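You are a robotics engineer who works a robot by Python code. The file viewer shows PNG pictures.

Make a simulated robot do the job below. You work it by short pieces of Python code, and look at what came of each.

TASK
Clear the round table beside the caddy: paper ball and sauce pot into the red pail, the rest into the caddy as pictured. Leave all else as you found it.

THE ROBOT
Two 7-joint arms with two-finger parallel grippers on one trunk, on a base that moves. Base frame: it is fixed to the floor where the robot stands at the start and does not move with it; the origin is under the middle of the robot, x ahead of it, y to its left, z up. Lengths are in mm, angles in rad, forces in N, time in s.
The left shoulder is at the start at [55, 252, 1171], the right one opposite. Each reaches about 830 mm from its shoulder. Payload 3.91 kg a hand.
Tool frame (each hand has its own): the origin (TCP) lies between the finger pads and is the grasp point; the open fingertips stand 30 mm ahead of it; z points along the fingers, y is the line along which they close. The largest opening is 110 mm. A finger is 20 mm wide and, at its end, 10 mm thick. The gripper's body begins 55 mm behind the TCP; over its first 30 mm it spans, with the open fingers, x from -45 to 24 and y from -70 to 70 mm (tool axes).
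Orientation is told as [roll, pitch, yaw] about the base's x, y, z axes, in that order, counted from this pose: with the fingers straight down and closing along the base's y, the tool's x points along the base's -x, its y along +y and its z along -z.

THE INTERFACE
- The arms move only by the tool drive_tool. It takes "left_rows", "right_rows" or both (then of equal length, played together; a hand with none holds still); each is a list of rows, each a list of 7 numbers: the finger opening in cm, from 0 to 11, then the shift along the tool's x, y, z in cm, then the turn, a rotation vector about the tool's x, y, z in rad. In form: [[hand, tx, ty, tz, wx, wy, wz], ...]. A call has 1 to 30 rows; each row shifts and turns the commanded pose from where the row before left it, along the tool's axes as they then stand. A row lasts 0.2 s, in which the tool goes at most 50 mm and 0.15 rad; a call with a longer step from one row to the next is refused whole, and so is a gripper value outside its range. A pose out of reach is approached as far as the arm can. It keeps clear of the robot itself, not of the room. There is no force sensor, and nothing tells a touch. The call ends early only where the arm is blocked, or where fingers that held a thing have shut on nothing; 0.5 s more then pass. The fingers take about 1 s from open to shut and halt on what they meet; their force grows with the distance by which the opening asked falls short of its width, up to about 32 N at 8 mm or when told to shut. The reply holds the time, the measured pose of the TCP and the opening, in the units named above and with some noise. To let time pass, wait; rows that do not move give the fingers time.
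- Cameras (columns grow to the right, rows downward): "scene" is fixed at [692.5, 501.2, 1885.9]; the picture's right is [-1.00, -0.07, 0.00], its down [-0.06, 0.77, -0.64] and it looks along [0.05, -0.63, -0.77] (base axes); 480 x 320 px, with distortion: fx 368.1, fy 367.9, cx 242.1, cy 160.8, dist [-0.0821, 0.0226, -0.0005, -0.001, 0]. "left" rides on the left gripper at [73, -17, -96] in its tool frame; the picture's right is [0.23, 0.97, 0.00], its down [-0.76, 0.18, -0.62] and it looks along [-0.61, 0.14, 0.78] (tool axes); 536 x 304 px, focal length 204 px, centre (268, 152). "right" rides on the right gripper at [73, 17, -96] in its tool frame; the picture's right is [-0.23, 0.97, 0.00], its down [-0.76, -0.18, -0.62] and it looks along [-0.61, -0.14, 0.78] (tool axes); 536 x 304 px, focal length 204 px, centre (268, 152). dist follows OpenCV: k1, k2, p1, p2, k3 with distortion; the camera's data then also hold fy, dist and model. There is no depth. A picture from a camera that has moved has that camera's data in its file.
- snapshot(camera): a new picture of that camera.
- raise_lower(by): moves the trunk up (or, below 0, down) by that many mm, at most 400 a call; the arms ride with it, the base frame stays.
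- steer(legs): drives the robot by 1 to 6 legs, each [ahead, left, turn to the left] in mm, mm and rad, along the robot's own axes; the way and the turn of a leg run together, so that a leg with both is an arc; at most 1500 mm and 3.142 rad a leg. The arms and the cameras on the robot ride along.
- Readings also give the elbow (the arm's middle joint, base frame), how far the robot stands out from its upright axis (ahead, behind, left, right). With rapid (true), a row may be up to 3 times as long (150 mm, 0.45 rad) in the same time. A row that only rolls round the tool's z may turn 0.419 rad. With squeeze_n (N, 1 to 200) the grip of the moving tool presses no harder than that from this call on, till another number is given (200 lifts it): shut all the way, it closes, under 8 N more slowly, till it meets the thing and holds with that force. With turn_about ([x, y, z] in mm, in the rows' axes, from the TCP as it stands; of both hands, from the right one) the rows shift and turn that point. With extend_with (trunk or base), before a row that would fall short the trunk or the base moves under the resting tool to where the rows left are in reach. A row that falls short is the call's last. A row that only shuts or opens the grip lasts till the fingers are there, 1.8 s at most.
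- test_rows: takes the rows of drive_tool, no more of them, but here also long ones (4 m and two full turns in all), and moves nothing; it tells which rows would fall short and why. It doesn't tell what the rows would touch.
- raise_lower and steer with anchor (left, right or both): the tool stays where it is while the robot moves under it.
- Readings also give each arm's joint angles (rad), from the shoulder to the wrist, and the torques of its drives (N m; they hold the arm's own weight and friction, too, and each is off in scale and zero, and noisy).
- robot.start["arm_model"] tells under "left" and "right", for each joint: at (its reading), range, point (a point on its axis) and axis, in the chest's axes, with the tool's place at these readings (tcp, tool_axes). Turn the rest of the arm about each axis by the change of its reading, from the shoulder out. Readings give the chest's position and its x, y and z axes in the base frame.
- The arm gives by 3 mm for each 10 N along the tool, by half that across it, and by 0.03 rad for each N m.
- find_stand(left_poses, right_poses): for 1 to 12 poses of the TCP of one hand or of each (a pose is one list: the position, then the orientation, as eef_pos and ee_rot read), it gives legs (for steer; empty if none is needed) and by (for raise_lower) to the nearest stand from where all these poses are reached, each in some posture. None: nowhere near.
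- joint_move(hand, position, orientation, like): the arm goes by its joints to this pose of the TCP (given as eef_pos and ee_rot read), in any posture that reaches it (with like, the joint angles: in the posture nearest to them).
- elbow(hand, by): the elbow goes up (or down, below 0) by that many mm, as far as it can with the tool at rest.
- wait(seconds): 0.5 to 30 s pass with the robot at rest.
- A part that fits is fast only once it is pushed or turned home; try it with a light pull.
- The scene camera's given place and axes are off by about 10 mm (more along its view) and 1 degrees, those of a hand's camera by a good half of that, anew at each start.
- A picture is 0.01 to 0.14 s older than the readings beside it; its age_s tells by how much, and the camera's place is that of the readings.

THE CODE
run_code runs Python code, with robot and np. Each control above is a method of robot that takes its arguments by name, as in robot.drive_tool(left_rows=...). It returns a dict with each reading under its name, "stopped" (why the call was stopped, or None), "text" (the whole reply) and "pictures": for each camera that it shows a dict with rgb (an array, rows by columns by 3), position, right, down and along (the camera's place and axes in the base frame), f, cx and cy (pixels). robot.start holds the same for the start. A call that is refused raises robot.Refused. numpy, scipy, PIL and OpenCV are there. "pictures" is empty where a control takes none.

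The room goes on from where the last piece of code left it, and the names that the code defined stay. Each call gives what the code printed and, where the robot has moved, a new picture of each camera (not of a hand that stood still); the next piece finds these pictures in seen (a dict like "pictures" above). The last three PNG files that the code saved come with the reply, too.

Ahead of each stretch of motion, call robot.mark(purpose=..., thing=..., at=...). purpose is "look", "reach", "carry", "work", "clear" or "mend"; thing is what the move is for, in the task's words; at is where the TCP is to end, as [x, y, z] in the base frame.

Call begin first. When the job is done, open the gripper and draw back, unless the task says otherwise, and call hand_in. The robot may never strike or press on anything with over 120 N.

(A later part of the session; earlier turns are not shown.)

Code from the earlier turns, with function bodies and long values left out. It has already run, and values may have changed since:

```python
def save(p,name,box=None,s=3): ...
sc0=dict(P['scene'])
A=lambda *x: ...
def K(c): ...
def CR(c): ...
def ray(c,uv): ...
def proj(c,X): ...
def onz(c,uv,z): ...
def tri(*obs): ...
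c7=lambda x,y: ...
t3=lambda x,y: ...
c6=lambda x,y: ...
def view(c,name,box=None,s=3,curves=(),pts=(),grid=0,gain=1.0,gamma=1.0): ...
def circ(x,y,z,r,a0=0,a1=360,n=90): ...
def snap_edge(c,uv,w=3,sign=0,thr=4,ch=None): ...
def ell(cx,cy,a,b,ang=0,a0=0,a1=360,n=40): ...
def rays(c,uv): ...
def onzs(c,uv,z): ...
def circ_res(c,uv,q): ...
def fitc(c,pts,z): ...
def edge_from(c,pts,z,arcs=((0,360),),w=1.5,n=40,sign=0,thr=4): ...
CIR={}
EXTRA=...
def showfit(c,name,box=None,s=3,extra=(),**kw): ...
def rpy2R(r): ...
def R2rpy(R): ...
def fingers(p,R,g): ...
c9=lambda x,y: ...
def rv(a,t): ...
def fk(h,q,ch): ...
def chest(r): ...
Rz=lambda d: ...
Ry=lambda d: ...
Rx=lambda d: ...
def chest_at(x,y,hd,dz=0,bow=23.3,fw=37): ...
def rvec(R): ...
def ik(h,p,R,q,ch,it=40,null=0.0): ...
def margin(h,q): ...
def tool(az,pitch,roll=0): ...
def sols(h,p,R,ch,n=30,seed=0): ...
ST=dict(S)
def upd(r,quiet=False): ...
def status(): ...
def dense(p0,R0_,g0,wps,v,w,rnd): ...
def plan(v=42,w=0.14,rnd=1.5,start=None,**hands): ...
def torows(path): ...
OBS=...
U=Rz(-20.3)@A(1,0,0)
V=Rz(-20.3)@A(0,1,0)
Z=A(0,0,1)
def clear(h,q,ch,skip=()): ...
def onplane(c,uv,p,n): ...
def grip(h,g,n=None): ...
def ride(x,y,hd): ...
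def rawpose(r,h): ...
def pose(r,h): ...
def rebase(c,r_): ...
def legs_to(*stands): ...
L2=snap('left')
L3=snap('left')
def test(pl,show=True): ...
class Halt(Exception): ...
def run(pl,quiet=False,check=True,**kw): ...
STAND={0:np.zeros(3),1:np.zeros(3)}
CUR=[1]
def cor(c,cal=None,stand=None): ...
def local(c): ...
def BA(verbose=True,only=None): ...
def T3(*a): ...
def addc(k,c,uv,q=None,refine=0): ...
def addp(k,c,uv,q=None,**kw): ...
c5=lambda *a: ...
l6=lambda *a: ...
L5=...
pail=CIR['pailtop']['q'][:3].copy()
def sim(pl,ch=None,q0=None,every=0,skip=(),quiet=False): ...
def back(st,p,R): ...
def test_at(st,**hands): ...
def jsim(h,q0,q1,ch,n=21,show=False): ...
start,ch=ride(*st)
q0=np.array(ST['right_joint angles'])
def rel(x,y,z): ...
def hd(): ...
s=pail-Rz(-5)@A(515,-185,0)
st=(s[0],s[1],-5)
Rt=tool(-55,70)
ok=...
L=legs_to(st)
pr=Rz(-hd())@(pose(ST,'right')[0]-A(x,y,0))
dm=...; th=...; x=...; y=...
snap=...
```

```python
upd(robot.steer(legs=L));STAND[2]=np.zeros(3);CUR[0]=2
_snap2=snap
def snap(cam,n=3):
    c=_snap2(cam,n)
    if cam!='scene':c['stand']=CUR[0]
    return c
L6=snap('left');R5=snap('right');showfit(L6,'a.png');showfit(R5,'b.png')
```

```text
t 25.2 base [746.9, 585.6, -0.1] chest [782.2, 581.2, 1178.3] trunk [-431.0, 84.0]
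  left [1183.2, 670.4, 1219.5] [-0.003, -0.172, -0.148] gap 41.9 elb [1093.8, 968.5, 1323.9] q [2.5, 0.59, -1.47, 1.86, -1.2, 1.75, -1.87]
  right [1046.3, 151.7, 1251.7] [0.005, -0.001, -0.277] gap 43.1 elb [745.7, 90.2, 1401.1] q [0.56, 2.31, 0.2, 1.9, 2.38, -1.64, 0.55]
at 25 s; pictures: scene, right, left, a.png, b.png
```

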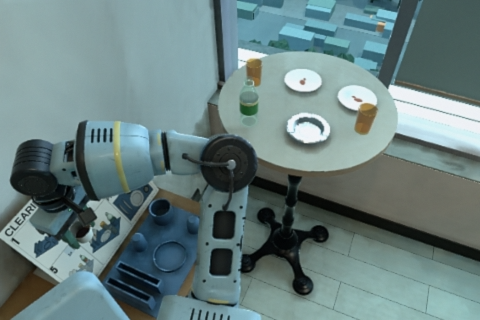

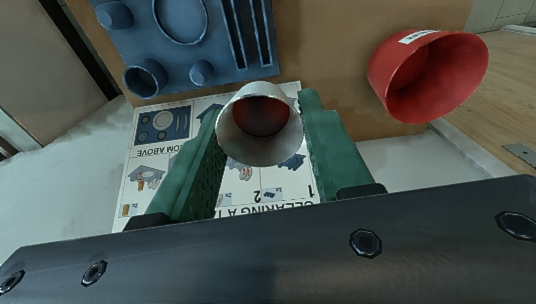

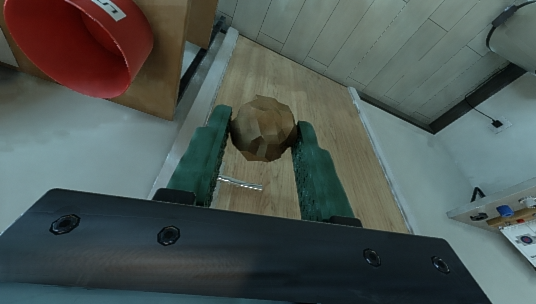

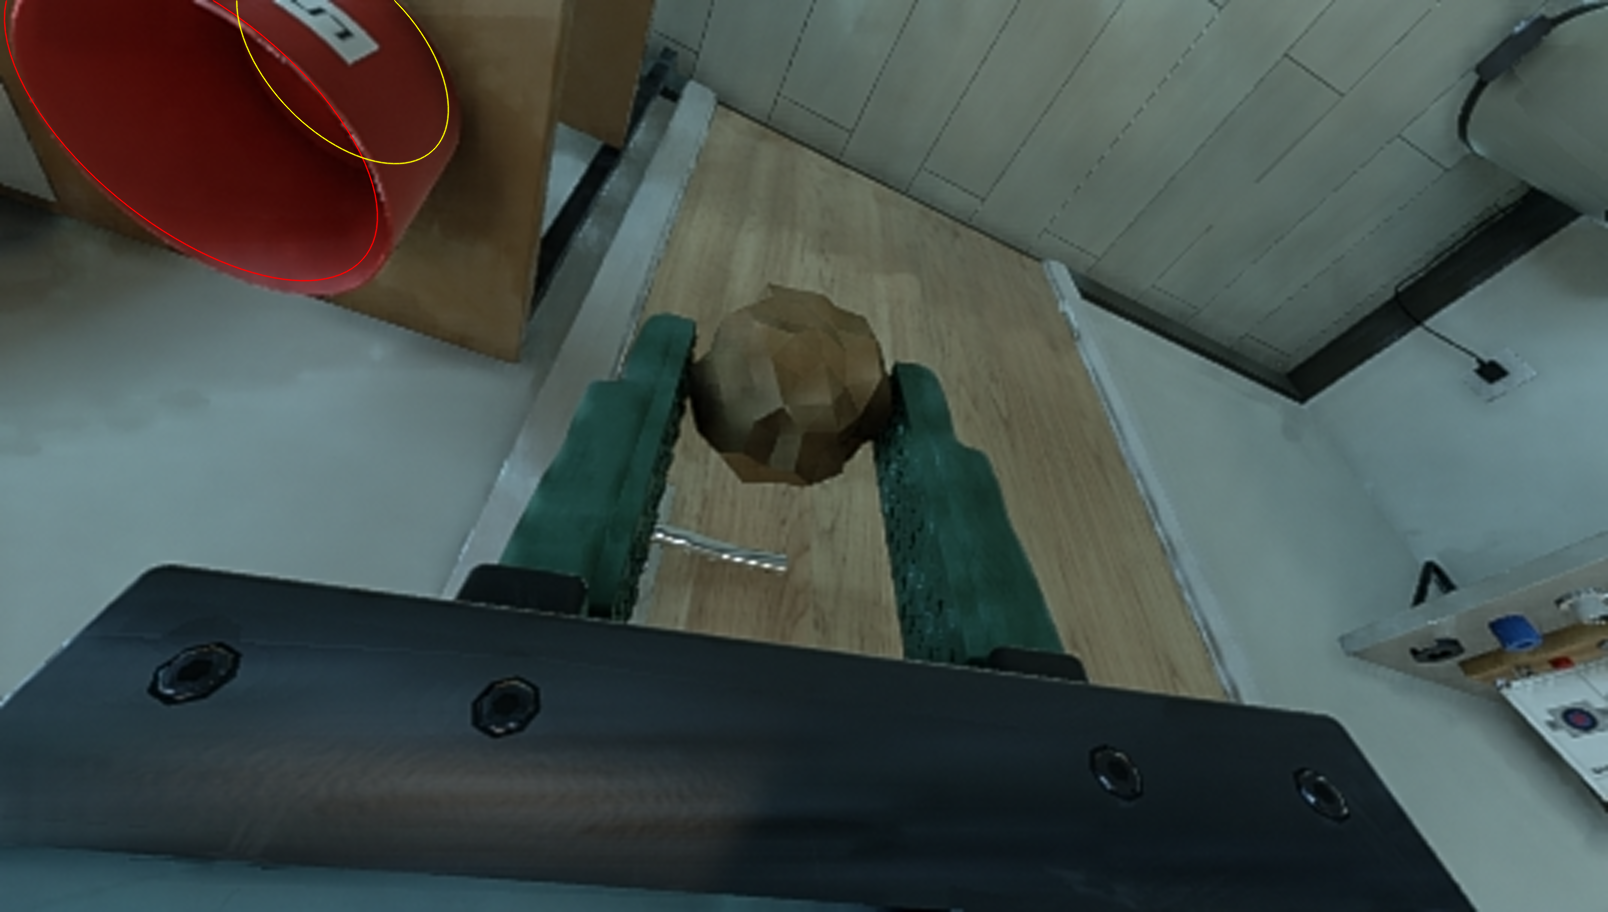

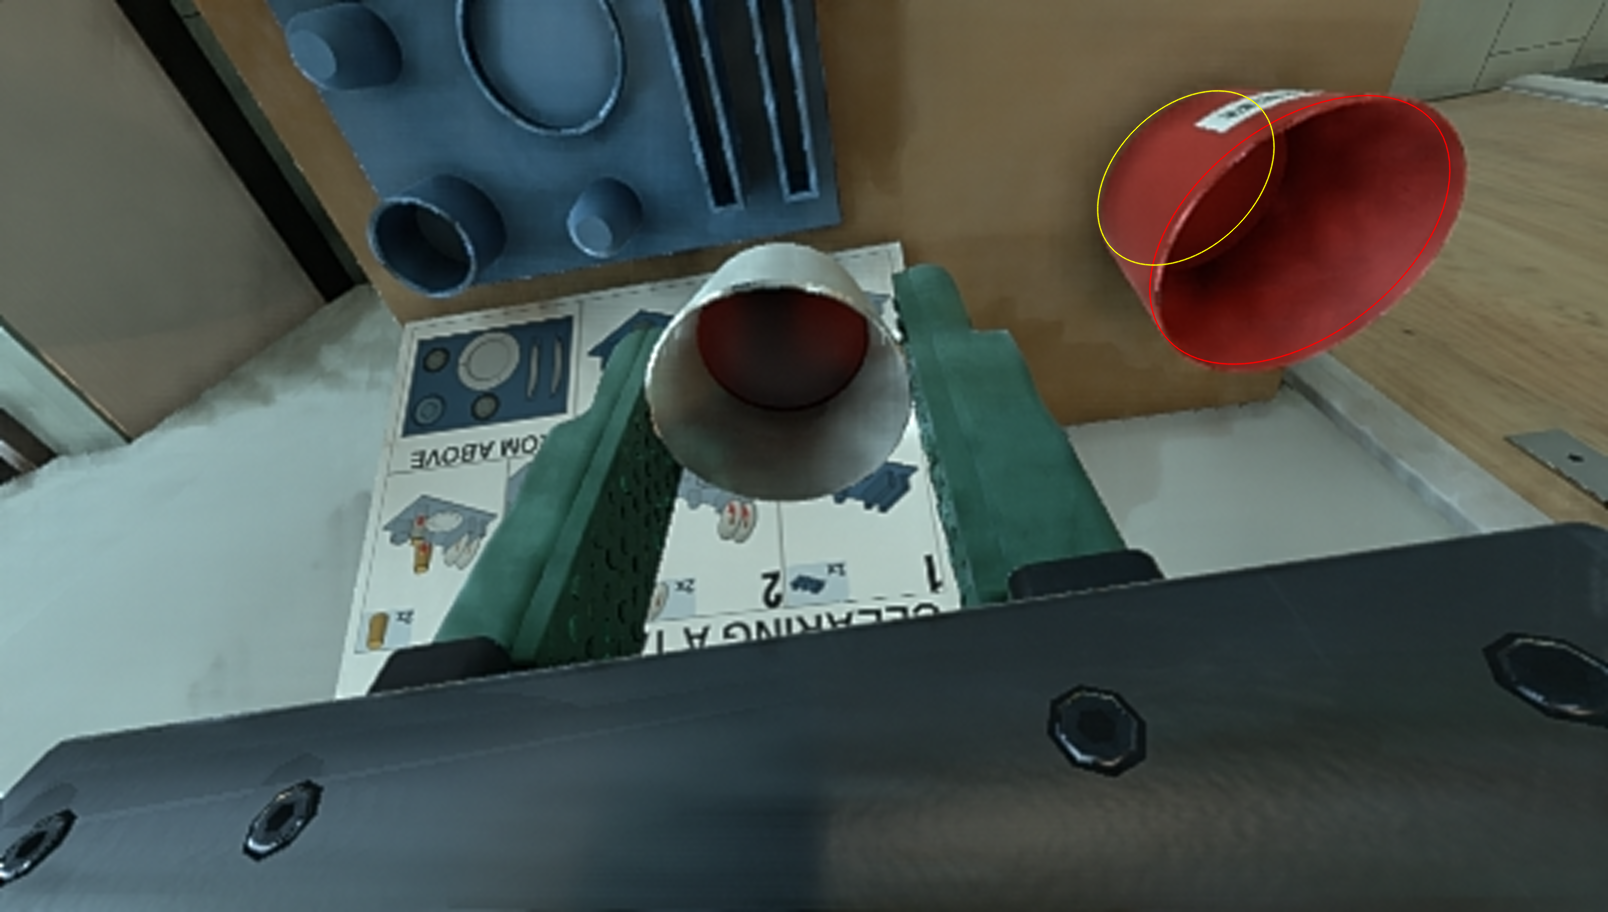

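```python
addc('pailtop',L6,T3(12,20,35,115,130,215,230,275,315,295,378,272,388,220,350,125,270,42,215,3))
addc('pailtop',R5,T3(1152,290,1180,350,1250,371,1380,325,1450,235,1467,170,1440,112,1370,95,1280,125,1195,195))
addc('pailbot',L6,T3(405,5,445,60,461,120));addc('pailbot',R5,T3(1100,210,1120,150,1170,106,1225,90))
addc('holder',R5,T3(368,232,385,275,440,298,477,263,458,218,405,197),(996,-123,907,35));addc('holder',sc0,np.array([c9(530,205),c9(645,117),c9(732,190),c9(615,285)]))
addp('pegF',R5,T3(313,54),(888,-85,905));addp('pegF',L5,T3(918,319));addp('pegF',sc0,c9(918,310));addp('pegF',L3,T3(1138,468))
addp('pegB',R5,T3(594,235),(1047,-14,905));addp('pegB',L5,T3(1041,435));addp('pegB',sc0,c9(415,470))
addp('cadBL',R5,T3(841,222),(1138,131,852));addp('cadBL',sc0,c9(72,935))
EXTRA.append(lambda C,Pq:[(Pq['cadBL'][2]-Pq['cadFR'][2])/.3,(Pq['pegF'][2]-Pq['pegB'][2])/.3])
addp('s2BR',R5,T3(713,212),(1076,63,905));addp('s2BR',sc0,c9(268,685));addp('s2BR',L5,T3(1139,436))
addp('s1BL',R5,T3(819,196),(1100,131,905));addp('s1BL',sc0,c9(138,884));addp('s1BL',L5,T3(1228,435))
addp('s2FR',L5,T3(1218,299),(950,133,905));addp('s2FR',sc0,c9(647,851));addp('s2FR',L2,l6(768,294))
addp('s1FL',L5,T3(1321,298),(969,179,905));addp('s1FL',sc0,c9(522,1066));addp('s1FL',L2,l6(920,295))
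BA(only=['pailtop','pailbot','cadFR','cadFL','cadBL','stc','ringc','table','holder','pegF','pegB','s2BR','s1BL','s2FR','s1FL'])
def tolocal(X,k=None):
    s=STAND[CUR[0] if k is None else k];o=A(600,-200,0);return o+Rz(-s[2])@(np.array(X[:3],float)-o-A(s[0],s[1],0))
pail=tolocal(CIR['pailtop']['q']);print(pail)
a=R5['rgb'][::-1,::-1];save(a,'a.png',(210,75,430,230),6)
```

```text
table [ 536.3 -463.3 1067.9  300. ] [0.49, 0.66, 0.55, 0.66, 0.67, 0.86, 0.48, 0.46]
pailtop [1253.1  369.   977.2   80. ] [0.63, 0.83, 0.62, 0.85]
pailbot [1253.1  369.3  846.4   64.9] [0.52, 0.49, 0.33, 0.49]
holder [ 997.3 -122.6  909.2   35.7] [0.7, 0.16]
cadFR [ 820.7 -108.3  855.1] [1.0, 0.7, 0.8, 0.3, 0.2]
ringc [945.9  21.  861.4] [0.3, 0.6, 0.4, 0.0]
stc [ 781.4 -147.5  846.4] [0.3, 1.3, 0.8, 0.6]
cadFL [937.1 206.4 855.1] [0.8, 0.4, 0.6]
pegF [888.  -83.7 907.4] [0.2, 0.6, 0.5, 1.1]
pegB [1048.5  -13.8  907.3] [0.2, 0.8, 0.3]
cadBL [1141.1  132.1  855.1] [0.1, 0.2]
s2BR [1077.9   65.4  905.7] [0.4, 0.4, 0.3]
s1BL [1102.2  133.9  907.8] [0.7, 0.2, 0.7]
s2FR [944.6 114.5 910.4] [0.5, 0.3, 0.4]
s1FL [969.9 181.6 909.3] [0.1, 0.1, 0.1]
{'scene': [3.61, -2.47, 3.4, 0.74, 0.04, 1.19], 'left': [2.58, -1.71, 8.42, 0.48, 0.13, 0.37], 'right': [6.06, 2.3, 21.56, -0.01, -0.8, 0.41]} {0: [0.0, 0.0, 0.0], 1: [0.98, 1.17, 0.06], 2: [-0.27, 1.75, -0.1]}
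[1252.315  368.432  977.242]
at 25 s; pictures: a.png
```

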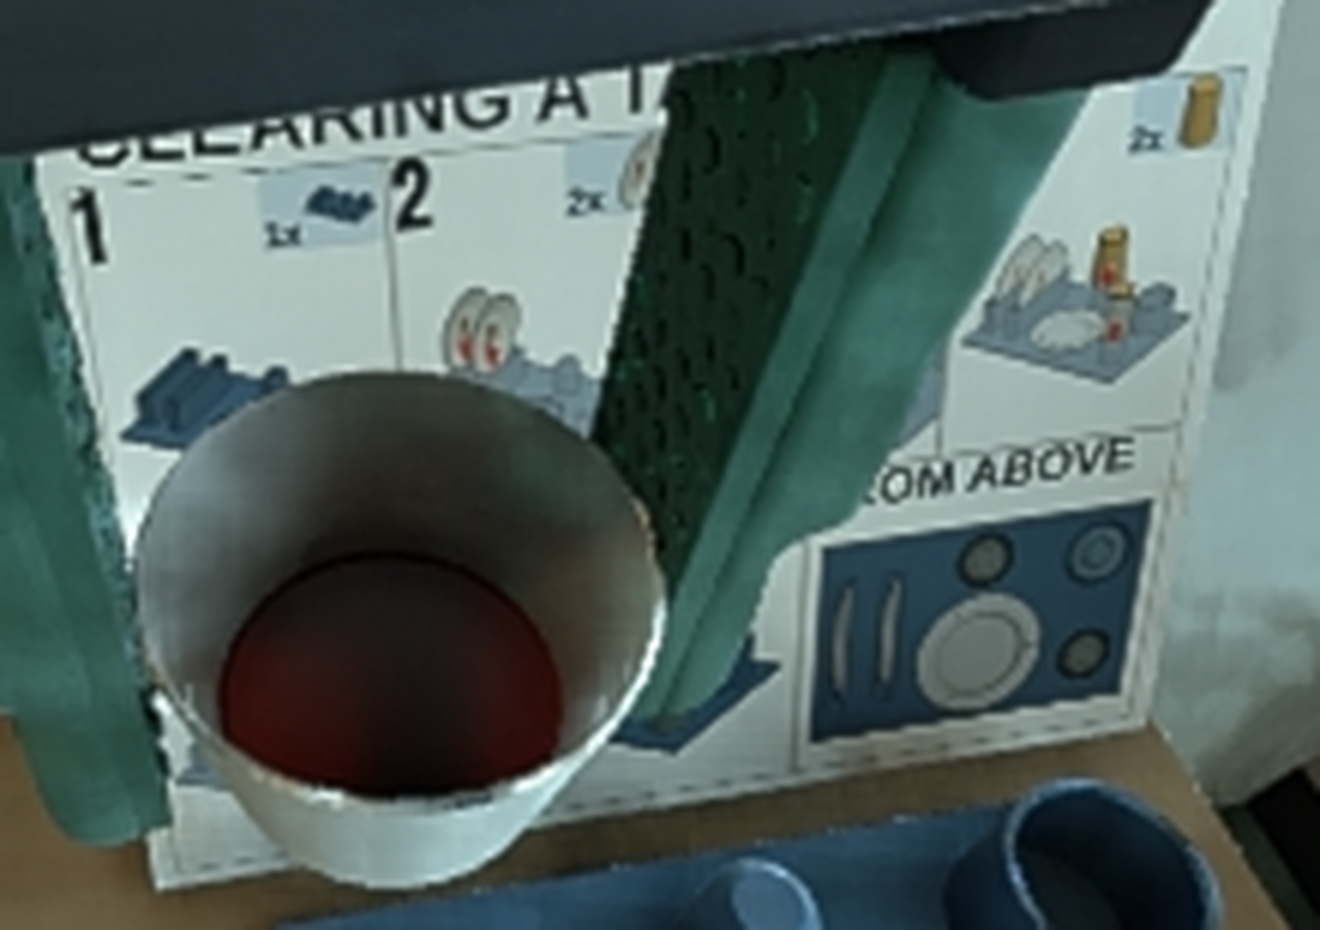

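```python
OBS['pail']=(pail[0],pail[1],80,846,pail[2])
Rt=tool(-55,72);pb=pail+Rz(-55)@A(20,0,0)-Z*30
robot.mark(purpose='carry',thing='paper ball',at=pb.round().tolist())
pl=plan(v=40,left=[(pail+Z*110+A(-12,18,0),Rt),(pb,None,None,0.7)]);sim(pl);run(pl)
L7=snap('left');view(cor(L7),'a.png',s=2)
robot.mark(purpose='clear',thing='paper ball',at=rel(380,230,1200).round().tolist())
grip('left',6.0)
L8=snap('left');view(cor(L8),'b.png',s=2)
```

```text
left rows 15 err 0.001 margin 0.16 q2min -0.25 clear (15, 'body/pail') q [ 1.95 -0.25 -1.69  0.99 -1.65  1.17 -2.74] elb [1128.  690. 1159.]
left miss [-0.5 -0.  -1.5] [ 0.  -0.1 -0.3] gap 41.9 read-fk [0.2 1.2 0.8]
t 28.9 base [747.0, 585.7, -0.1] chest [782.4, 581.7, 1178.1] trunk [-431.0, 84.0]
  left [1263.5, 353.2, 946.6] [0.002, -0.313, -0.966] gap 41.9 elb [1128.9, 693.3, 1156.8] q [1.95, -0.25, -1.68, 0.99, -1.66, 1.18, -2.74]
  right [1046.5, 152.2, 1251.9] [0.005, -0.001, -0.277] gap 43.1 elb [745.7, 90.2, 1401.1] q [0.56, 2.31, 0.2, 1.9, 2.38, -1.64, 0.55]
left gap 59.5 pos [1263.7, 353.3, 946.6]
at 29 s; pictures: scene, left, a.png, b.png
```

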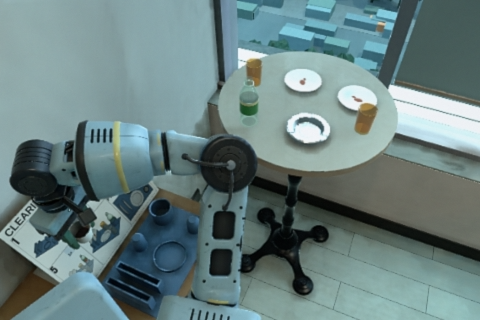

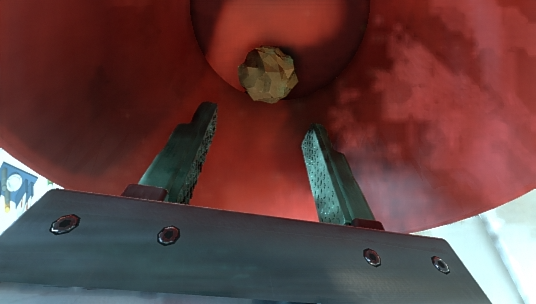

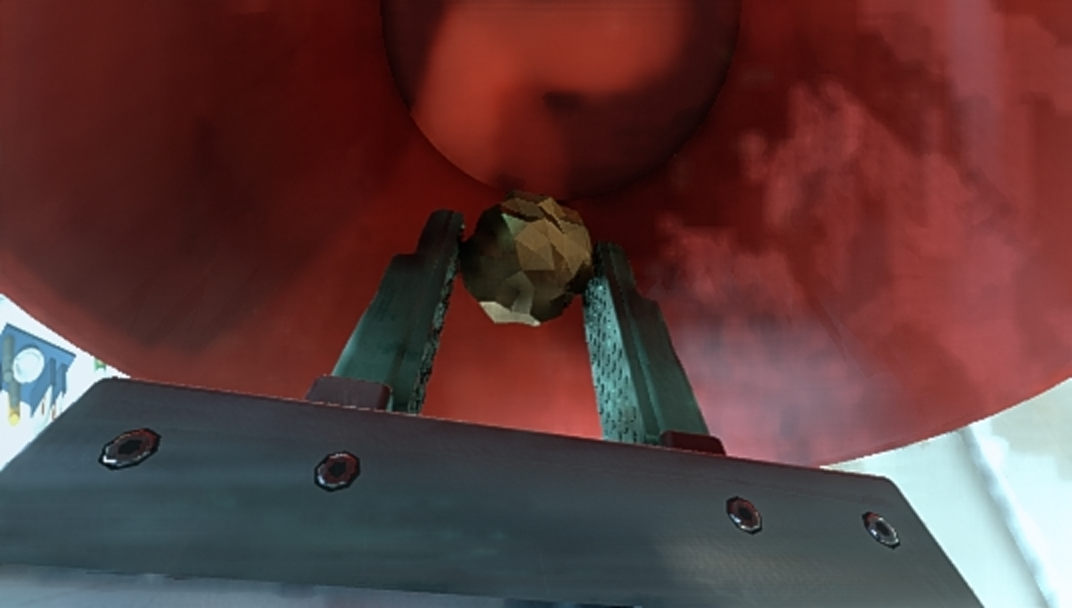

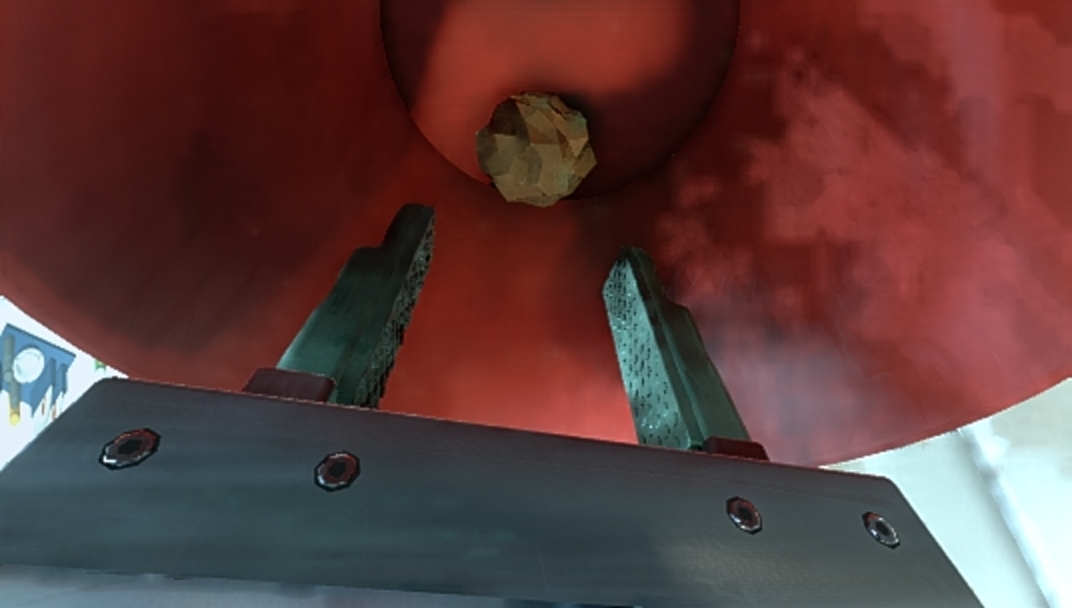

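```python
bl=onz(local(L8),(268,74),868);print('ball',bl-pail)
pp=pail+Rz(145)@A(22,0,0)
p0,_=pose(ST,'left');pr0,Rr0=pose(ST,'right')
robot.mark(purpose='carry',thing='sauce pot',at=(pp-Z*48).round().tolist())
pl=plan(v=40,left=[(p0+Z*125+A(-15,20,0),None),(rel(380,230,1200),tool(hd()-15,80))],right=[(A(1130,230,1200),tool(-12,90)),(pp+Z*110,tool(-10,90)),(pp+Z*55,None)])
sim(pl);print(min(np.linalg.norm(a[0]-b[0]) for a,b in zip(pl['left'],pl['right'])))
run(pl)
R6=snap('right');showfit(R6,'a.png',s=2,extra=[circ(pp[0],pp[1],849,22)])
```

```text
ball [  12.685  -19.4   -109.242]
left rows 16 err 0.001 margin 0.15 q2min -0.25 clear (13, 'body/pail') q [ 2.46  0.95 -1.39  2.12 -1.16  1.79 -2.16] elb [1038. 1065. 1276.]
right rows 16 err 0.004 margin 0.03 q2min 2.27 clear (110, 'body/pail') q [-0.98  2.54  1.48  1.72  1.72 -1.56  1.18] elb [1045.  137. 1221.]
241.482681167203
left miss [-2.6  2.1  0.4] [-0.3  0.1 -0.1] gap 59.5 read-fk [ 1.2 -1.9  0. ]
right miss [ 0.5  1.7 -0.2] [-0.2 -0.  -0. ] gap 43.1 read-fk [ 1.2 -0.8 -0.1]
t 33.1 base [747.0, 585.7, -0.1] chest [782.9, 583.3, 1176.0] trunk [-431.0, 84.0]
  left [1146.7, 776.8, 1200.4] [-0.006, -0.175, -0.362] gap 59.5 elb [1037.0, 1067.5, 1275.8] q [2.48, 0.96, -1.39, 2.12, -1.15, 1.79, -2.16]
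  right [1236.0, 382.0, 1031.9] [-0.004, -0.001, -0.176] gap 43.1 elb [1042.5, 146.3, 1255.6] q [-0.83, 2.56, 1.29, 1.72, 1.83, -1.44, 1.16]
at 33 s; pictures: scene, right, left, a.png
```

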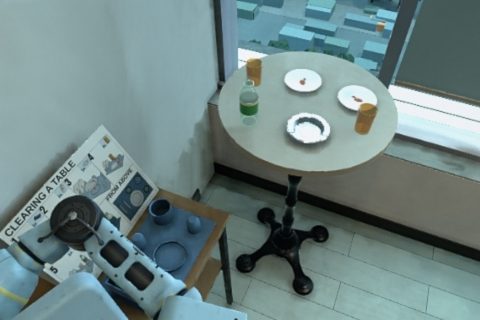

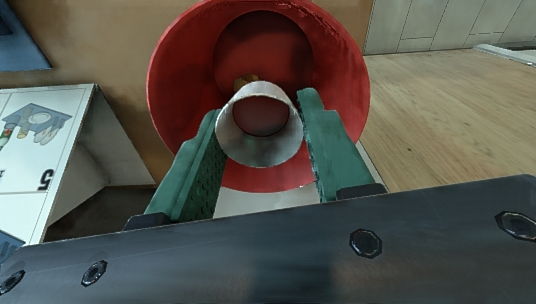

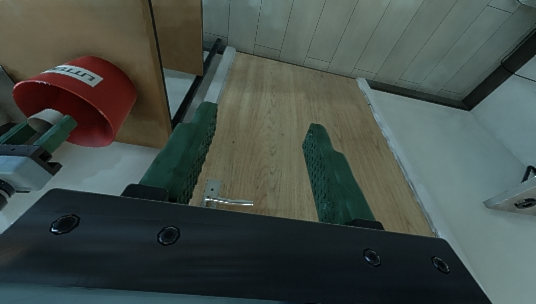

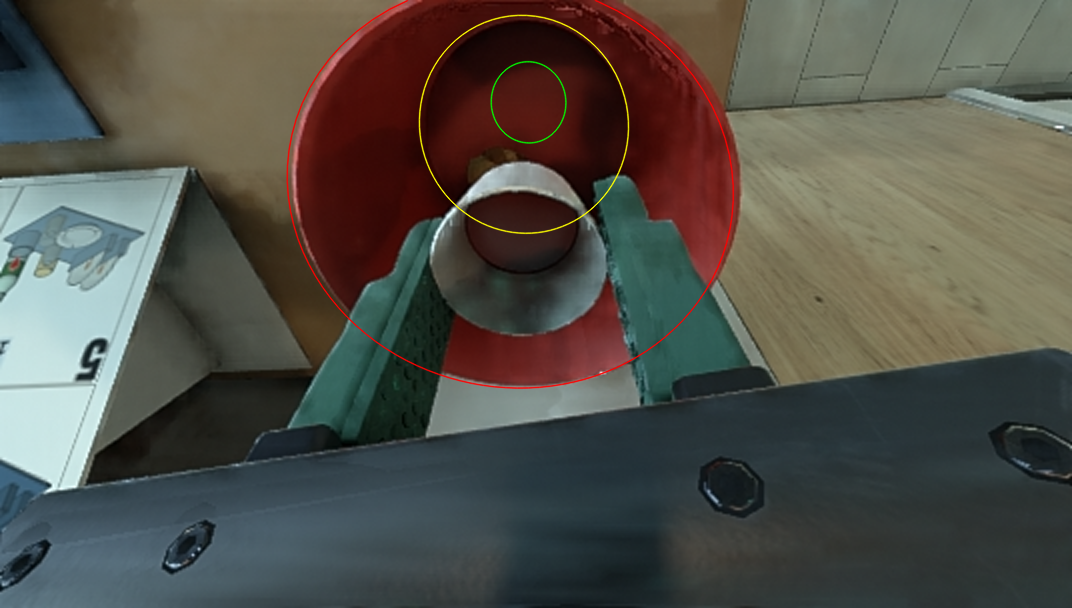

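```python
pp=pail+Rz(153)@A(26,0,0)
pl=plan(v=26,right=[(pp-Z*49,tool(-10,90))]);sim(pl);run(pl,True)
robot.mark(purpose='clear',thing='sauce pot',at=(pp+Z*120).round().tolist())
grip('right',5.3)
R7=snap('right');view(R7,'a.png',s=2)
pl=plan(v=40,right=[(pp+Z*70,None),(A(1170,290,1160),None,7)]);sim(pl);run(pl)
R8=snap('right');showfit(R8,'b.png')
```

```text
right rows 6 err 0.001 margin 0.03 q2min 2.53 clear (6, 'body/pail') q [-1.09  2.54  1.33  1.74  1.6  -1.36  1.21] elb [1049.  138. 1182.]
right miss [-0.3 -1.2 -0.2] [ 0.3  0.1 -0.1] gap 43.1 read-fk [-0.6  0.3 -0.5]
right gap 53.1 pos [1228.2, 379.4, 927.5]
right rows 9 err 0.001 margin 0.03 q2min 2.29 clear (5, 'body/pail') q [-0.48  2.29  1.24  1.84  2.04 -1.64  1.01] elb [ 946.   80. 1313.]
right miss [-2.8  2.3  1. ] [ 0.2 -0.2  0.2] gap 69.3 read-fk [ 1.9 -0.6  1. ]
t 37.5 base [747.0, 585.7, -0.1] chest [782.2, 582.7, 1177.4] trunk [-431.0, 84.0]
  left [1146.2, 778.3, 1200.5] [-0.004, -0.173, -0.362] gap 59.5 elb [1034.5, 1068.5, 1277.4] q [2.48, 0.96, -1.4, 2.12, -1.15, 1.79, -2.16]
  right [1169.1, 291.7, 1162.0] [0.01, -0.004, -0.176] gap 69.3 elb [954.4, 76.1, 1294.8] q [-0.59, 2.27, 1.39, 1.85, 2.0, -1.71, 1.05]
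at 38 s; pictures: scene, right, a.png, b.png
```

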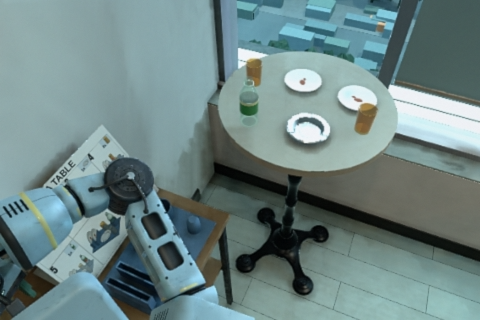

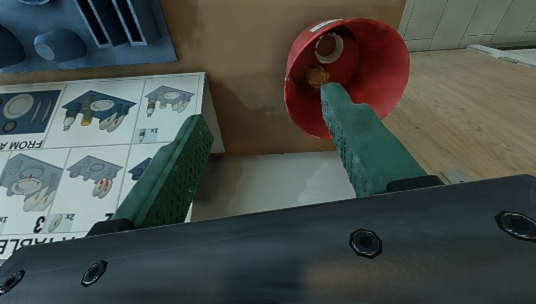

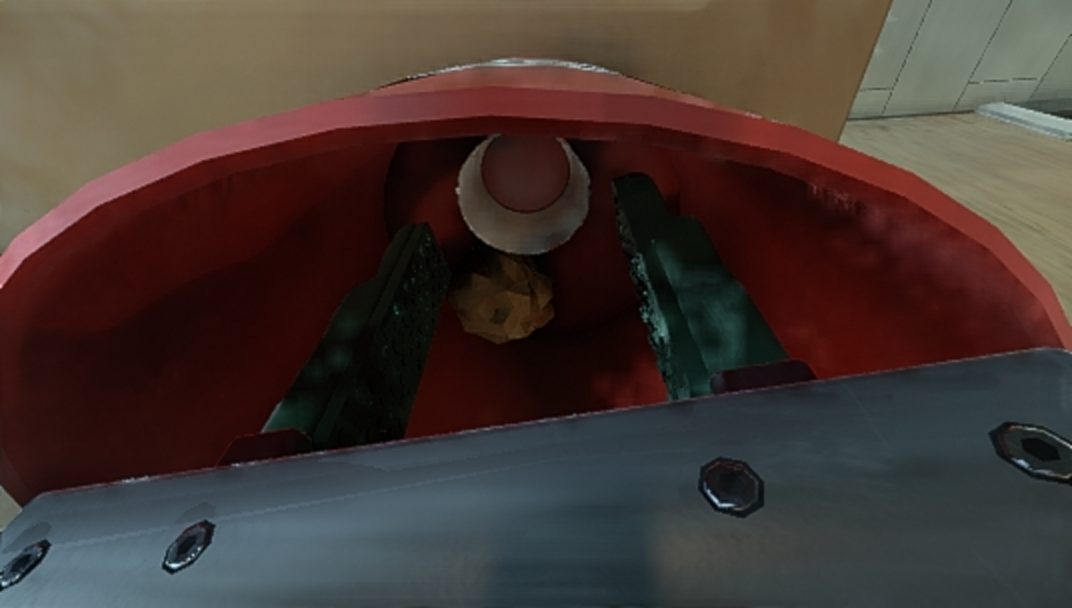

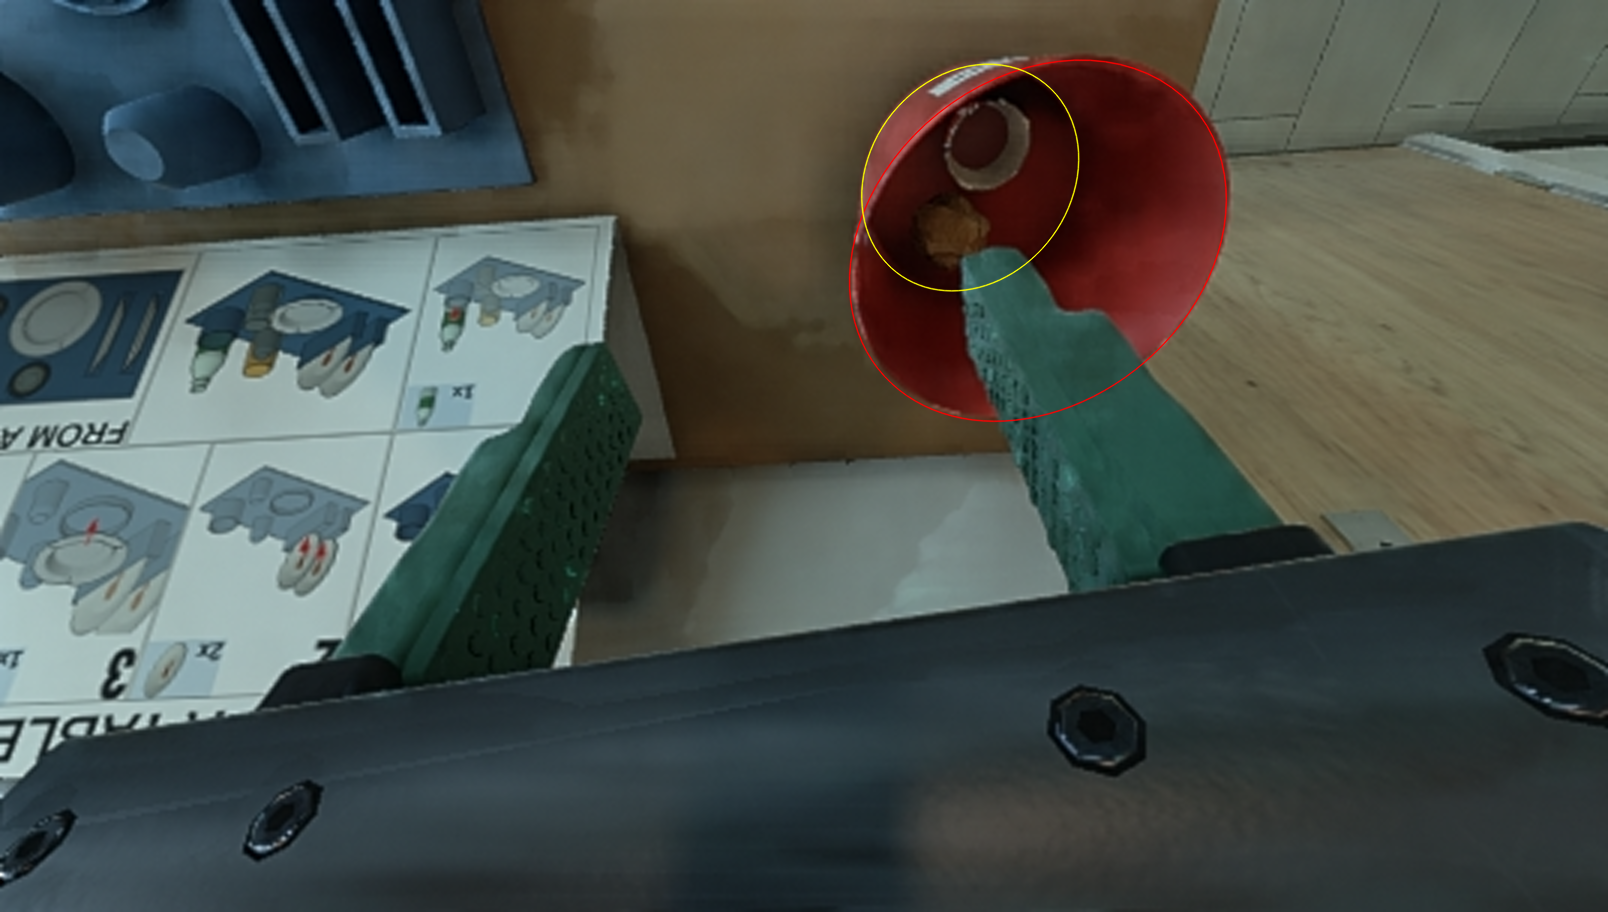

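```python
save(R8['rgb'][::-1,::-1],'a.png',(325,85,536,235),6)
TC=CIR['table']['q'][:3].copy();ZT=TC[2];pA=CIR['pA']['q'][:3].copy();pB=CIR['pB']['q'][:3].copy()
OBS['t1']=(370.5,-338,30,1068,1153);OBS['t2']=(719,-557,30,1068,1153);OBS['dish']=(543,-320,68,1068,1088)
D=lambda a:Rz(a)@A(1,0,0);azof=lambda v:np.degrees(np.arctan2(v[1],v[0]))
U=D(-20.2);V=D(69.8)
slot1=A(1032.5,147,909);slot2=A(1015,100,909)
def push_poses(c0,c1,r=65,gap=64,pitch=80,h=4,hc=10):
    """two fingers behind a disc, which they draw from c0 to c1"""
    c0=A(c0[0],c0[1],ZT);c1=A(c1[0],c1[1],ZT);d=(c1-c0)/np.linalg.norm(c1-c0);R=tool(azof(-d),pitch)
    back=np.sqrt(r*r-gap*gap/4)+(hc-h)/np.tan(np.radians(pitch));off=-d*back+Z*h-R@A(10,0,30)
    return c0+off,c1+off,R,d
def pinch_pose(c,az,pitch,roll,depth=20,r=65,zr=10.7):
    R=tool(az,pitch,roll);rim=A(c[0],c[1],ZT+zr)-D(az)*r
    return rim+R[:,2]*(depth-30),R
def place_pose(c,az,p,R,target,lean):
    F0=np.c_[D(az),D(az+90),Z];a=U*np.cos(np.radians(lean))-Z*np.sin(np.radians(lean));F1=np.c_[a,np.cross(-V,a),-V];T=F1@F0.T
    return target+T@(p-A(c[0],c[1],ZT+6)),T@R
def plate_seq(c0,phi,azp,roll,pp=80):
    c1=TC+D(phi)*272;a,b,R,d=push_poses(c0,c1,pitch=pp);p,Rp=pinch_pose(c1,azp,20,roll)
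    return [(a-d*12+Z*130,R,6.4),(a-d*12,R),(b,R),(b-d*6+Z*50,R),(p-Rp[:,2]*70+Z*60,Rp,3),(p-Rp[:,2]*60,Rp),(p,Rp),(p+Z*120,Rp)],(c1,azp,p,Rp)
for st in[(440,150,-60),(400,100,-60),(300,100,-50),(150,60,-35)]:
  ch=chest_at(*st,dz=70)
  for roll in(90,-90):
    for c0 in(pA,pB):
        wp,info=plate_seq(c0,172,-25,roll)
        q,e=ik('right',wp[0][0],wp[0][1],[2.2,0.8,-1.4,1.5,1.8,-1.7,0.5],ch,100)
        print(st,roll,'start',q.round(2),round(e,3),end=' ')
        sim(plan(start={'right':wp[0]},right=wp[1:]),ch,{'right':q})
print(tool(0,20,90),tool(0,20,-90))
```

```text
(440, 150, -60) 90 start [ 2.23  0.86 -1.41  1.4   1.68 -1.77  0.01] 0.0 right rows 28 err 0.001 margin 0.25 q2min 0.86 clear (29, 'body/t1') q [ 2.22  2.15 -1.61  2.13  2.38 -0.84  0.69] elb [ -82.  -41. 1202.]
(440, 150, -60) 90 start [ 2.25  0.02 -1.48  0.06  1.58 -1.68 -0.52] 0.122 right rows 33 err 0.122 margin 0.03 q2min 0.02 clear (25, 'body/t1') q [ 2.21  2.14 -1.6   2.13  2.39 -0.83  0.68] elb [ -82.  -41. 1204.]
(440, 150, -60) -90 start [ 2.23  0.86 -1.41  1.4   1.68 -1.77  0.01] 0.0 right rows 28 err 0.000 margin 0.22 q2min 0.86 clear (27, 'body/t1') q [ 2.48  2.16 -1.73  2.13  2.23 -0.95 -2.33] elb [ -74.  -51. 1161.]
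(440, 150, -60) -90 start [ 2.25  0.02 -1.48  0.06  1.58 -1.68 -0.52] 0.122 right rows 33 err 0.122 margin 0.03 q2min 0.02 clear (25, 'body/t1') q [ 2.47  2.16 -1.73  2.13  2.24 -0.94 -2.33] elb [ -74.  -51. 1161.]
(400, 100, -60) 90 start [ 2.24  0.82 -1.41  1.55  1.71 -1.75  0.21] 0.0 right rows 28 err 0.001 margin 0.14 q2min 0.82 clear (29, 'body/t1') q [ 2.17  2.23 -1.57  2.36  2.32 -0.72  0.82] elb [-123.  -62. 1207.]
(400, 100, -60) 90 start [ 2.25 -0.07 -1.49  0.06  1.6  -1.69 -0.42] 0.062 right rows 33 err 0.062 margin 0.03 q2min -0.07 clear (25, 'body/t1') q [ 2.16  2.23 -1.56  2.36  2.32 -0.71  0.81] elb [-123.  -61. 1209.]
(400, 100, -60) -90 start [ 2.24  0.82 -1.41  1.55  1.71 -1.75  0.21] 0.0 right rows 28 err 0.019 margin 0.03 q2min 0.82 clear (27, 'body/t1') q [ 2.4   2.24 -1.67  2.36  2.17 -0.83 -2.19] elb [-116.  -71. 1164.]
(400, 100, -60) -90 start [ 2.25 -0.07 -1.49  0.06  1.6  -1.69 -0.42] 0.062 right rows 33 err 0.062 margin 0.03 q2min -0.07 clear (25, 'body/t1') q [ 2.39  2.24 -1.67  2.36  2.17 -0.83 -2.19] elb [-116.  -71. 1165.]
(300, 100, -50) 90 start [ 2.25  0.83 -1.43  1.53  1.69 -1.75  0.34] 0.0 right rows 28 err 0.073 margin 0.03 q2min 0.83 clear (29, 'body/t1') q [ 2.35  2.29 -1.62  2.48  1.99 -0.74  1.2 ] elb [-182. -138. 1168.]
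(300, 100, -50) 90 start [ 2.25 -0.01 -1.5   0.06  1.57 -1.67 -0.32] 0.119 right rows 33 err 0.119 margin 0.03 q2min -0.01 clear (25, 'body/t1') q [ 2.35  2.29 -1.62  2.48  1.99 -0.73  1.2 ] elb [-182. -138. 1168.]
(300, 100, -50) -90 start [ 2.25  0.83 -1.43  1.53  1.69 -1.75  0.34] 0.0 right rows 28 err 0.164 margin 0.03 q2min 0.83 clear (27, 'body/t1') q [ 2.4   2.29 -1.65  2.48  1.96 -0.77 -1.92] elb [-179. -141. 1158.]
(300, 100, -50) -90 start [ 2.25 -0.01 -1.5   0.06  1.57 -1.67 -0.32] 0.119 right rows 33 err 0.163 margin 0.03 q2min -0.01 clear (25, 'body/t1') q [ 2.4   2.29 -1.65  2.48  1.96 -0.77 -1.92] elb [-179. -141. 1158.]
(150, 60, -35) 90 start [ 2.27  0.83 -1.46  1.51  1.65 -1.76  0.57] 0.0 right rows 28 err 0.362 margin 0.03 q2min 0.84 clear (29, 'body/t1') q [ 2.48  2.2  -1.63  2.48  1.73 -0.84  1.58] elb [-236. -328. 1157.]
(150, 60, -35) 90 start [ 2.24  0.07 -1.52  0.06  1.54 -1.65 -0.15] 0.174 right rows 33 err 0.444 margin 0.03 q2min 0.07 clear (25, 'body/t1') q [ 2.48  2.2  -1.63  2.48  1.74 -0.84  1.58] elb [-236. -327. 1157.]
(150, 60, -35) -90 start [ 2.27  0.83 -1.46  1.51  1.65 -1.76  0.57] 0.0 right rows 28 err 0.426 margin 0.03 q2min 0.84 clear (27, 'body/t1') q [ 2.49  2.2  -1.63  2.48  1.73 -0.85 -1.56] elb [-236. -328. 1156.]
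(150, 60, -35) -90 start [ 2.24  0.07 -1.52  0.06  1.54 -1.65 -0.15] 0.174 right rows 33 err 0.425 margin 0.03 q2min 0.07 clear (25, 'body/t1') q [ 2.48  2.2  -1.63  2.48  1.73 -0.85 -1.56] elb [-236. -328. 1156.]
[[-0.     0.342  0.94 ]
 [ 1.     0.     0.   ]
 [-0.     0.94  -0.342]] [[-0.    -0.342  0.94 ]
 [-1.     0.     0.   ]
 [-0.    -0.94  -0.342]]
at 38 s; pictures: a.png
```

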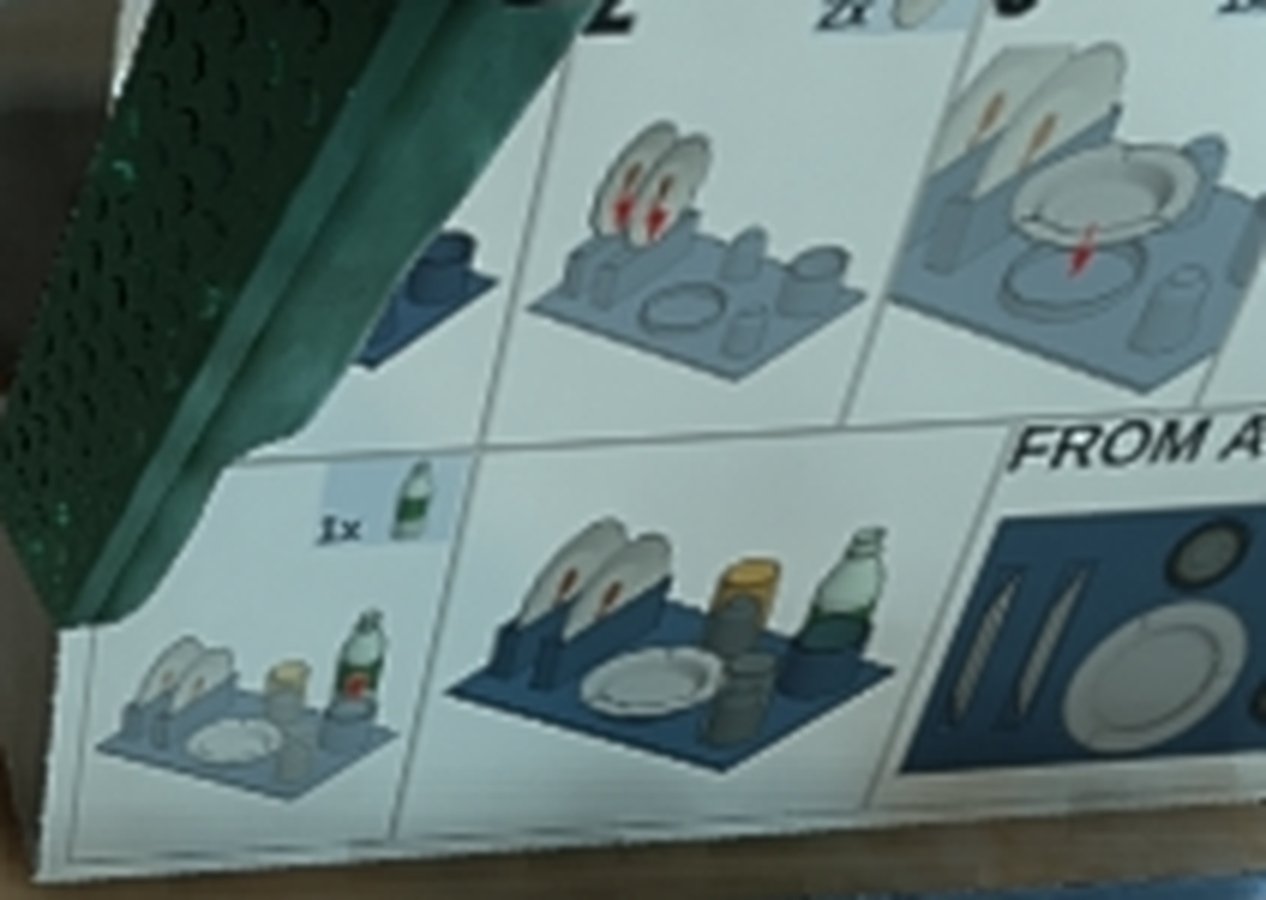

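```python
def carry_start(st0,st1,wp):
    T=Rz(st1[2]-st0[2]);return (A(st1[0],st1[1],0)+T@(wp[0]-A(st0[0],st0[1],0)),T@wp[1],0)
def plate_seq(c0,phi,azp,roll,p0=80):
    c1=TC+D(phi)*272;a,_,Ra,d=push_poses(c0,c1,pitch=p0);_,b,R,d=push_poses(c0,c1,pitch=80);p,Rp=pinch_pose(c1,azp,20,roll)
    return [(a-d*12+Z*110,Ra,6.4),(a-d*12,Ra),(b,R),(b-d*6+Z*50,R),(p-Rp[:,2]*70+Z*60,Rp,3),(p-Rp[:,2]*60,Rp),(p,Rp),(p+Z*120,Rp)],(c1,azp,p,Rp)
for st in[(470,120,-68),(450,120,-62)]:
  ch=chest_at(*st)
  for roll in(90,-90):
    for c0,p0_,sl in((pA,80,slot1),(pB,62,slot2)):
        wp,info=plate_seq(c0,173,-20,roll,p0_)
        st1=(500,240,-10)
        lean=55 if roll==90 else 85
        pp_,Rpp=place_pose(*info,sl+Z*12,lean)
        over=carry_start(st1,st,(pp_+Z*330-U*100-V*100,Rpp))
        q,e=ik('right',wp[0][0],wp[0][1],[2.2,0.8,-1.4,1.5,1.8,-1.7,0.5],ch,100)
        print(st,roll,'start',q.round(2),round(e,3),over[0].round())
        r_=sim(plan(start={'right':wp[0]},right=wp[1:]+[over]),ch,{'right':q})
        sim(plan(start={'right':carry_start(st,st1,over)},right=[(pp_+Z*90,Rpp),(pp_,Rpp)]),chest_at(*st1),r_)
q0=np.array(ST['right_joint angles'])
for r_ in[(450,-300,1285),(380,-400,1285)]:
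    for q3 in(-1.3,-1.7):
        q,e=ik('right',rel(*r_),tool(hd()+30,80),[2.3,0.8,q3,1.5,1.8,-1.7,0.5],chest(ST),100);print(q.round(2),e,jsim('right',q0,q,chest(ST)))
```

```text
(470, 120, -68) 90 start [ 2.3   0.7  -1.38  1.32  1.74 -1.84 -0.06] 0.0 [ 538. -263. 1312.]
right rows 44 err 0.736 margin 0.03 q2min 0.70 clear (28, 'body/t1') q [ 0.55  2.54  0.23  2.25  2.83 -0.41  2.97] elb [  83.  -85. 1450.]
right rows 11 err 0.736 margin 0.03 q2min 2.54 clear (47, 'upper/bottle') q [-0.71  2.54  0.61  2.17  2.83  0.48  2.94] elb [ 741. -237. 1274.]
(470, 120, -68) 90 start [ 2.25  0.2  -1.34  0.59  1.63 -1.49 -0.3 ] 0.0 [ 489. -273. 1312.]
right rows 49 err 0.649 margin 0.03 q2min 0.20 clear (10, 'upper/t1') q [ 0.7   2.54  0.08  2.28  2.83 -0.49  2.97] elb [  64.  -48. 1443.]
right rows 11 err 0.649 margin 0.03 q2min 2.54 clear (62, 'upper/bottle') q [-0.59  2.54  0.48  2.23  2.83  0.48  2.97] elb [ 727. -237. 1302.]
(470, 120, -68) -90 start [ 2.3   0.7  -1.38  1.32  1.74 -1.84 -0.06] 0.0 [ 546. -299. 1325.]
right rows 47 err 0.000 margin 0.18 q2min 0.52 clear (29, 'body/t1') q [ 2.52  0.52 -1.23  1.63  2.09 -1.74  1.49] elb [ 220. -314. 1335.]
right rows 11 err 0.001 margin 0.27 q2min 0.37 clear (70, 'upper/table') q [ 1.96  0.38 -1.54  1.61  1.53 -1.24  1.4 ] elb [ 810. -167. 1166.]
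(470, 120, -68) -90 start [ 2.25  0.2  -1.34  0.59  1.63 -1.49 -0.3 ] 0.0 [ 497. -309. 1325.]
right rows 52 err 0.000 margin 0.21 q2min 0.20 clear (10, 'upper/t1') q [ 2.52  0.66 -1.22  1.7   2.12 -1.78  1.45] elb [ 178. -312. 1324.]
right rows 11 err 0.001 margin 0.23 q2min 0.52 clear (47, 'upper/table') q [ 1.95  0.52 -1.52  1.73  1.53 -1.25  1.37] elb [ 785. -209. 1163.]
(450, 120, -62) 90 start [ 2.31  0.82 -1.38  1.41  1.74 -1.86  0.03] 0.0 [ 558. -254. 1312.]
right rows 44 err 0.736 margin 0.03 q2min 0.82 clear (28, 'body/t1') q [ 0.55  2.54  0.23  2.25  2.83 -0.41  2.97] elb [  86. -125. 1450.]
right rows 11 err 0.736 margin 0.03 q2min 2.54 clear (47, 'upper/bottle') q [-0.71  2.54  0.61  2.17  2.83  0.48  2.94] elb [ 741. -237. 1274.]
(450, 120, -62) 90 start [ 2.24  0.37 -1.35  0.8   1.61 -1.49 -0.17] 0.0 [ 510. -269. 1312.]
right rows 48 err 0.649 margin 0.03 q2min 0.37 clear (20, 'upper/t1') q [ 0.7   2.54  0.08  2.28  2.83 -0.49  2.97] elb [  64.  -90. 1443.]
right rows 11 err 0.649 margin 0.03 q2min 2.54 clear (62, 'upper/bottle') q [-0.59  2.54  0.48  2.23  2.83  0.48  2.97] elb [ 727. -237. 1302.]
(450, 120, -62) -90 start [ 2.31  0.82 -1.38  1.41  1.74 -1.86  0.03] 0.0 [ 569. -289. 1325.]
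right rows 47 err 0.000 margin 0.14 q2min 0.52 clear (28, 'body/t1') q [ 2.51  0.52 -1.22  1.63  2.08 -1.75  1.5 ] elb [ 249. -339. 1333.]
right rows 11 err 0.001 margin 0.26 q2min 0.37 clear (70, 'upper/table') q [ 1.95  0.38 -1.54  1.61  1.52 -1.24  1.4 ] elb [ 810. -167. 1165.]
(450, 120, -62) -90 start [ 2.24  0.37 -1.35  0.8   1.61 -1.49 -0.17] 0.0 [ 521. -304. 1325.]
right rows 52 err 0.000 margin 0.16 q2min 0.37 clear (20, 'upper/t1') q [ 2.5   0.65 -1.2   1.7   2.11 -1.79  1.45] elb [ 207. -342. 1322.]
right rows 11 err 0.001 margin 0.22 q2min 0.52 clear (46, 'upper/table') q [ 1.94  0.52 -1.52  1.73  1.53 -1.25  1.37] elb [ 785. -209. 1162.]
[ 2.55  0.91 -1.4   1.64  1.95 -1.98  0.34] 1.0345894270135006e-05 (27, 239, 1161, (142, 'body/wall'))
[ 2.63  0.92 -1.51  1.64  1.99 -1.93  0.32] 0.0001012245661904643 (28, 237, 1161, (141, 'body/wall'))
[ 2.94  1.21 -1.78  1.77  2.05 -1.98  0.15] 0.019328906557450058 (23, 141, 1161, (181, 'upper/table'))
[ 2.94  1.21 -1.78  1.77  2.05 -1.98  0.15] 0.01932890655744195 (23, 141, 1161, (181, 'upper/table'))
at 38 s; pictures: none, as the robot has not moved
```

```python
c1=TC+D(173)*272;a,b,Rpush,d=push_poses(pA,c1);print(a,b,azof(-d))
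robot.mark(purpose='reach',thing='near plate',at=(a-d*12).round().tolist())
upd(robot.raise_lower(by=75));print(ST['chest axes'])
q0=np.array(ST['right_joint angles']);C=[]
for r_ in[(450,-300,1290),(420,-350,1290),(390,-380,1290)]:
    q,e=ik('right',rel(*r_),tool(hd()+30,80),[2.2,0.8,-1.3,1.5,1.8,-1.7,0.5],chest(ST),100);print(q.round(2),e,jsim('right',q0,q,chest(ST)));C.append((r_,q))
```

```text
[ 422.43  -504.977 1103.146] [ 322.528 -457.092 1103.146] -25.609410334541394
t 39.0 base [747.0, 585.7, -0.1] chest [737.6, 587.4, 1255.8] trunk [-506.0, 9.0]
  left [1149.3, 776.7, 1273.7] [0.0, -0.168, -0.358] gap 59.5 elb [1042.3, 1037.5, 1300.0] q [1.84, 0.83, -1.03, 1.99, -1.36, 2.0, -2.19]
  right [1171.8, 290.8, 1231.1] [0.004, 0.003, -0.172] gap 69.3 elb [907.3, 137.7, 1457.5] q [-0.52, 2.51, 0.78, 1.67, 2.25, -1.39, 0.77]
[[0.9831, -0.0961, -0.1559], [0.0973, 0.9953, 0.0], [0.1551, -0.0152, 0.9878]]
[ 2.1   0.93 -1.39  1.68  1.81 -1.85  0.29] 8.913294522126532e-07 (27, 266, 1200, (151, 'body/wall'))
[ 2.1   1.08 -1.36  1.75  1.83 -1.89  0.22] 2.8460631267281235e-06 (24, 213, 1216, (172, 'body/wall'))
[ 2.11  1.19 -1.34  1.82  1.85 -1.93  0.19] 1.0679188804752286e-05 (22, 175, 1229, (179, 'fore/wall'))
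at 39 s; pictures: scene, right, left
```

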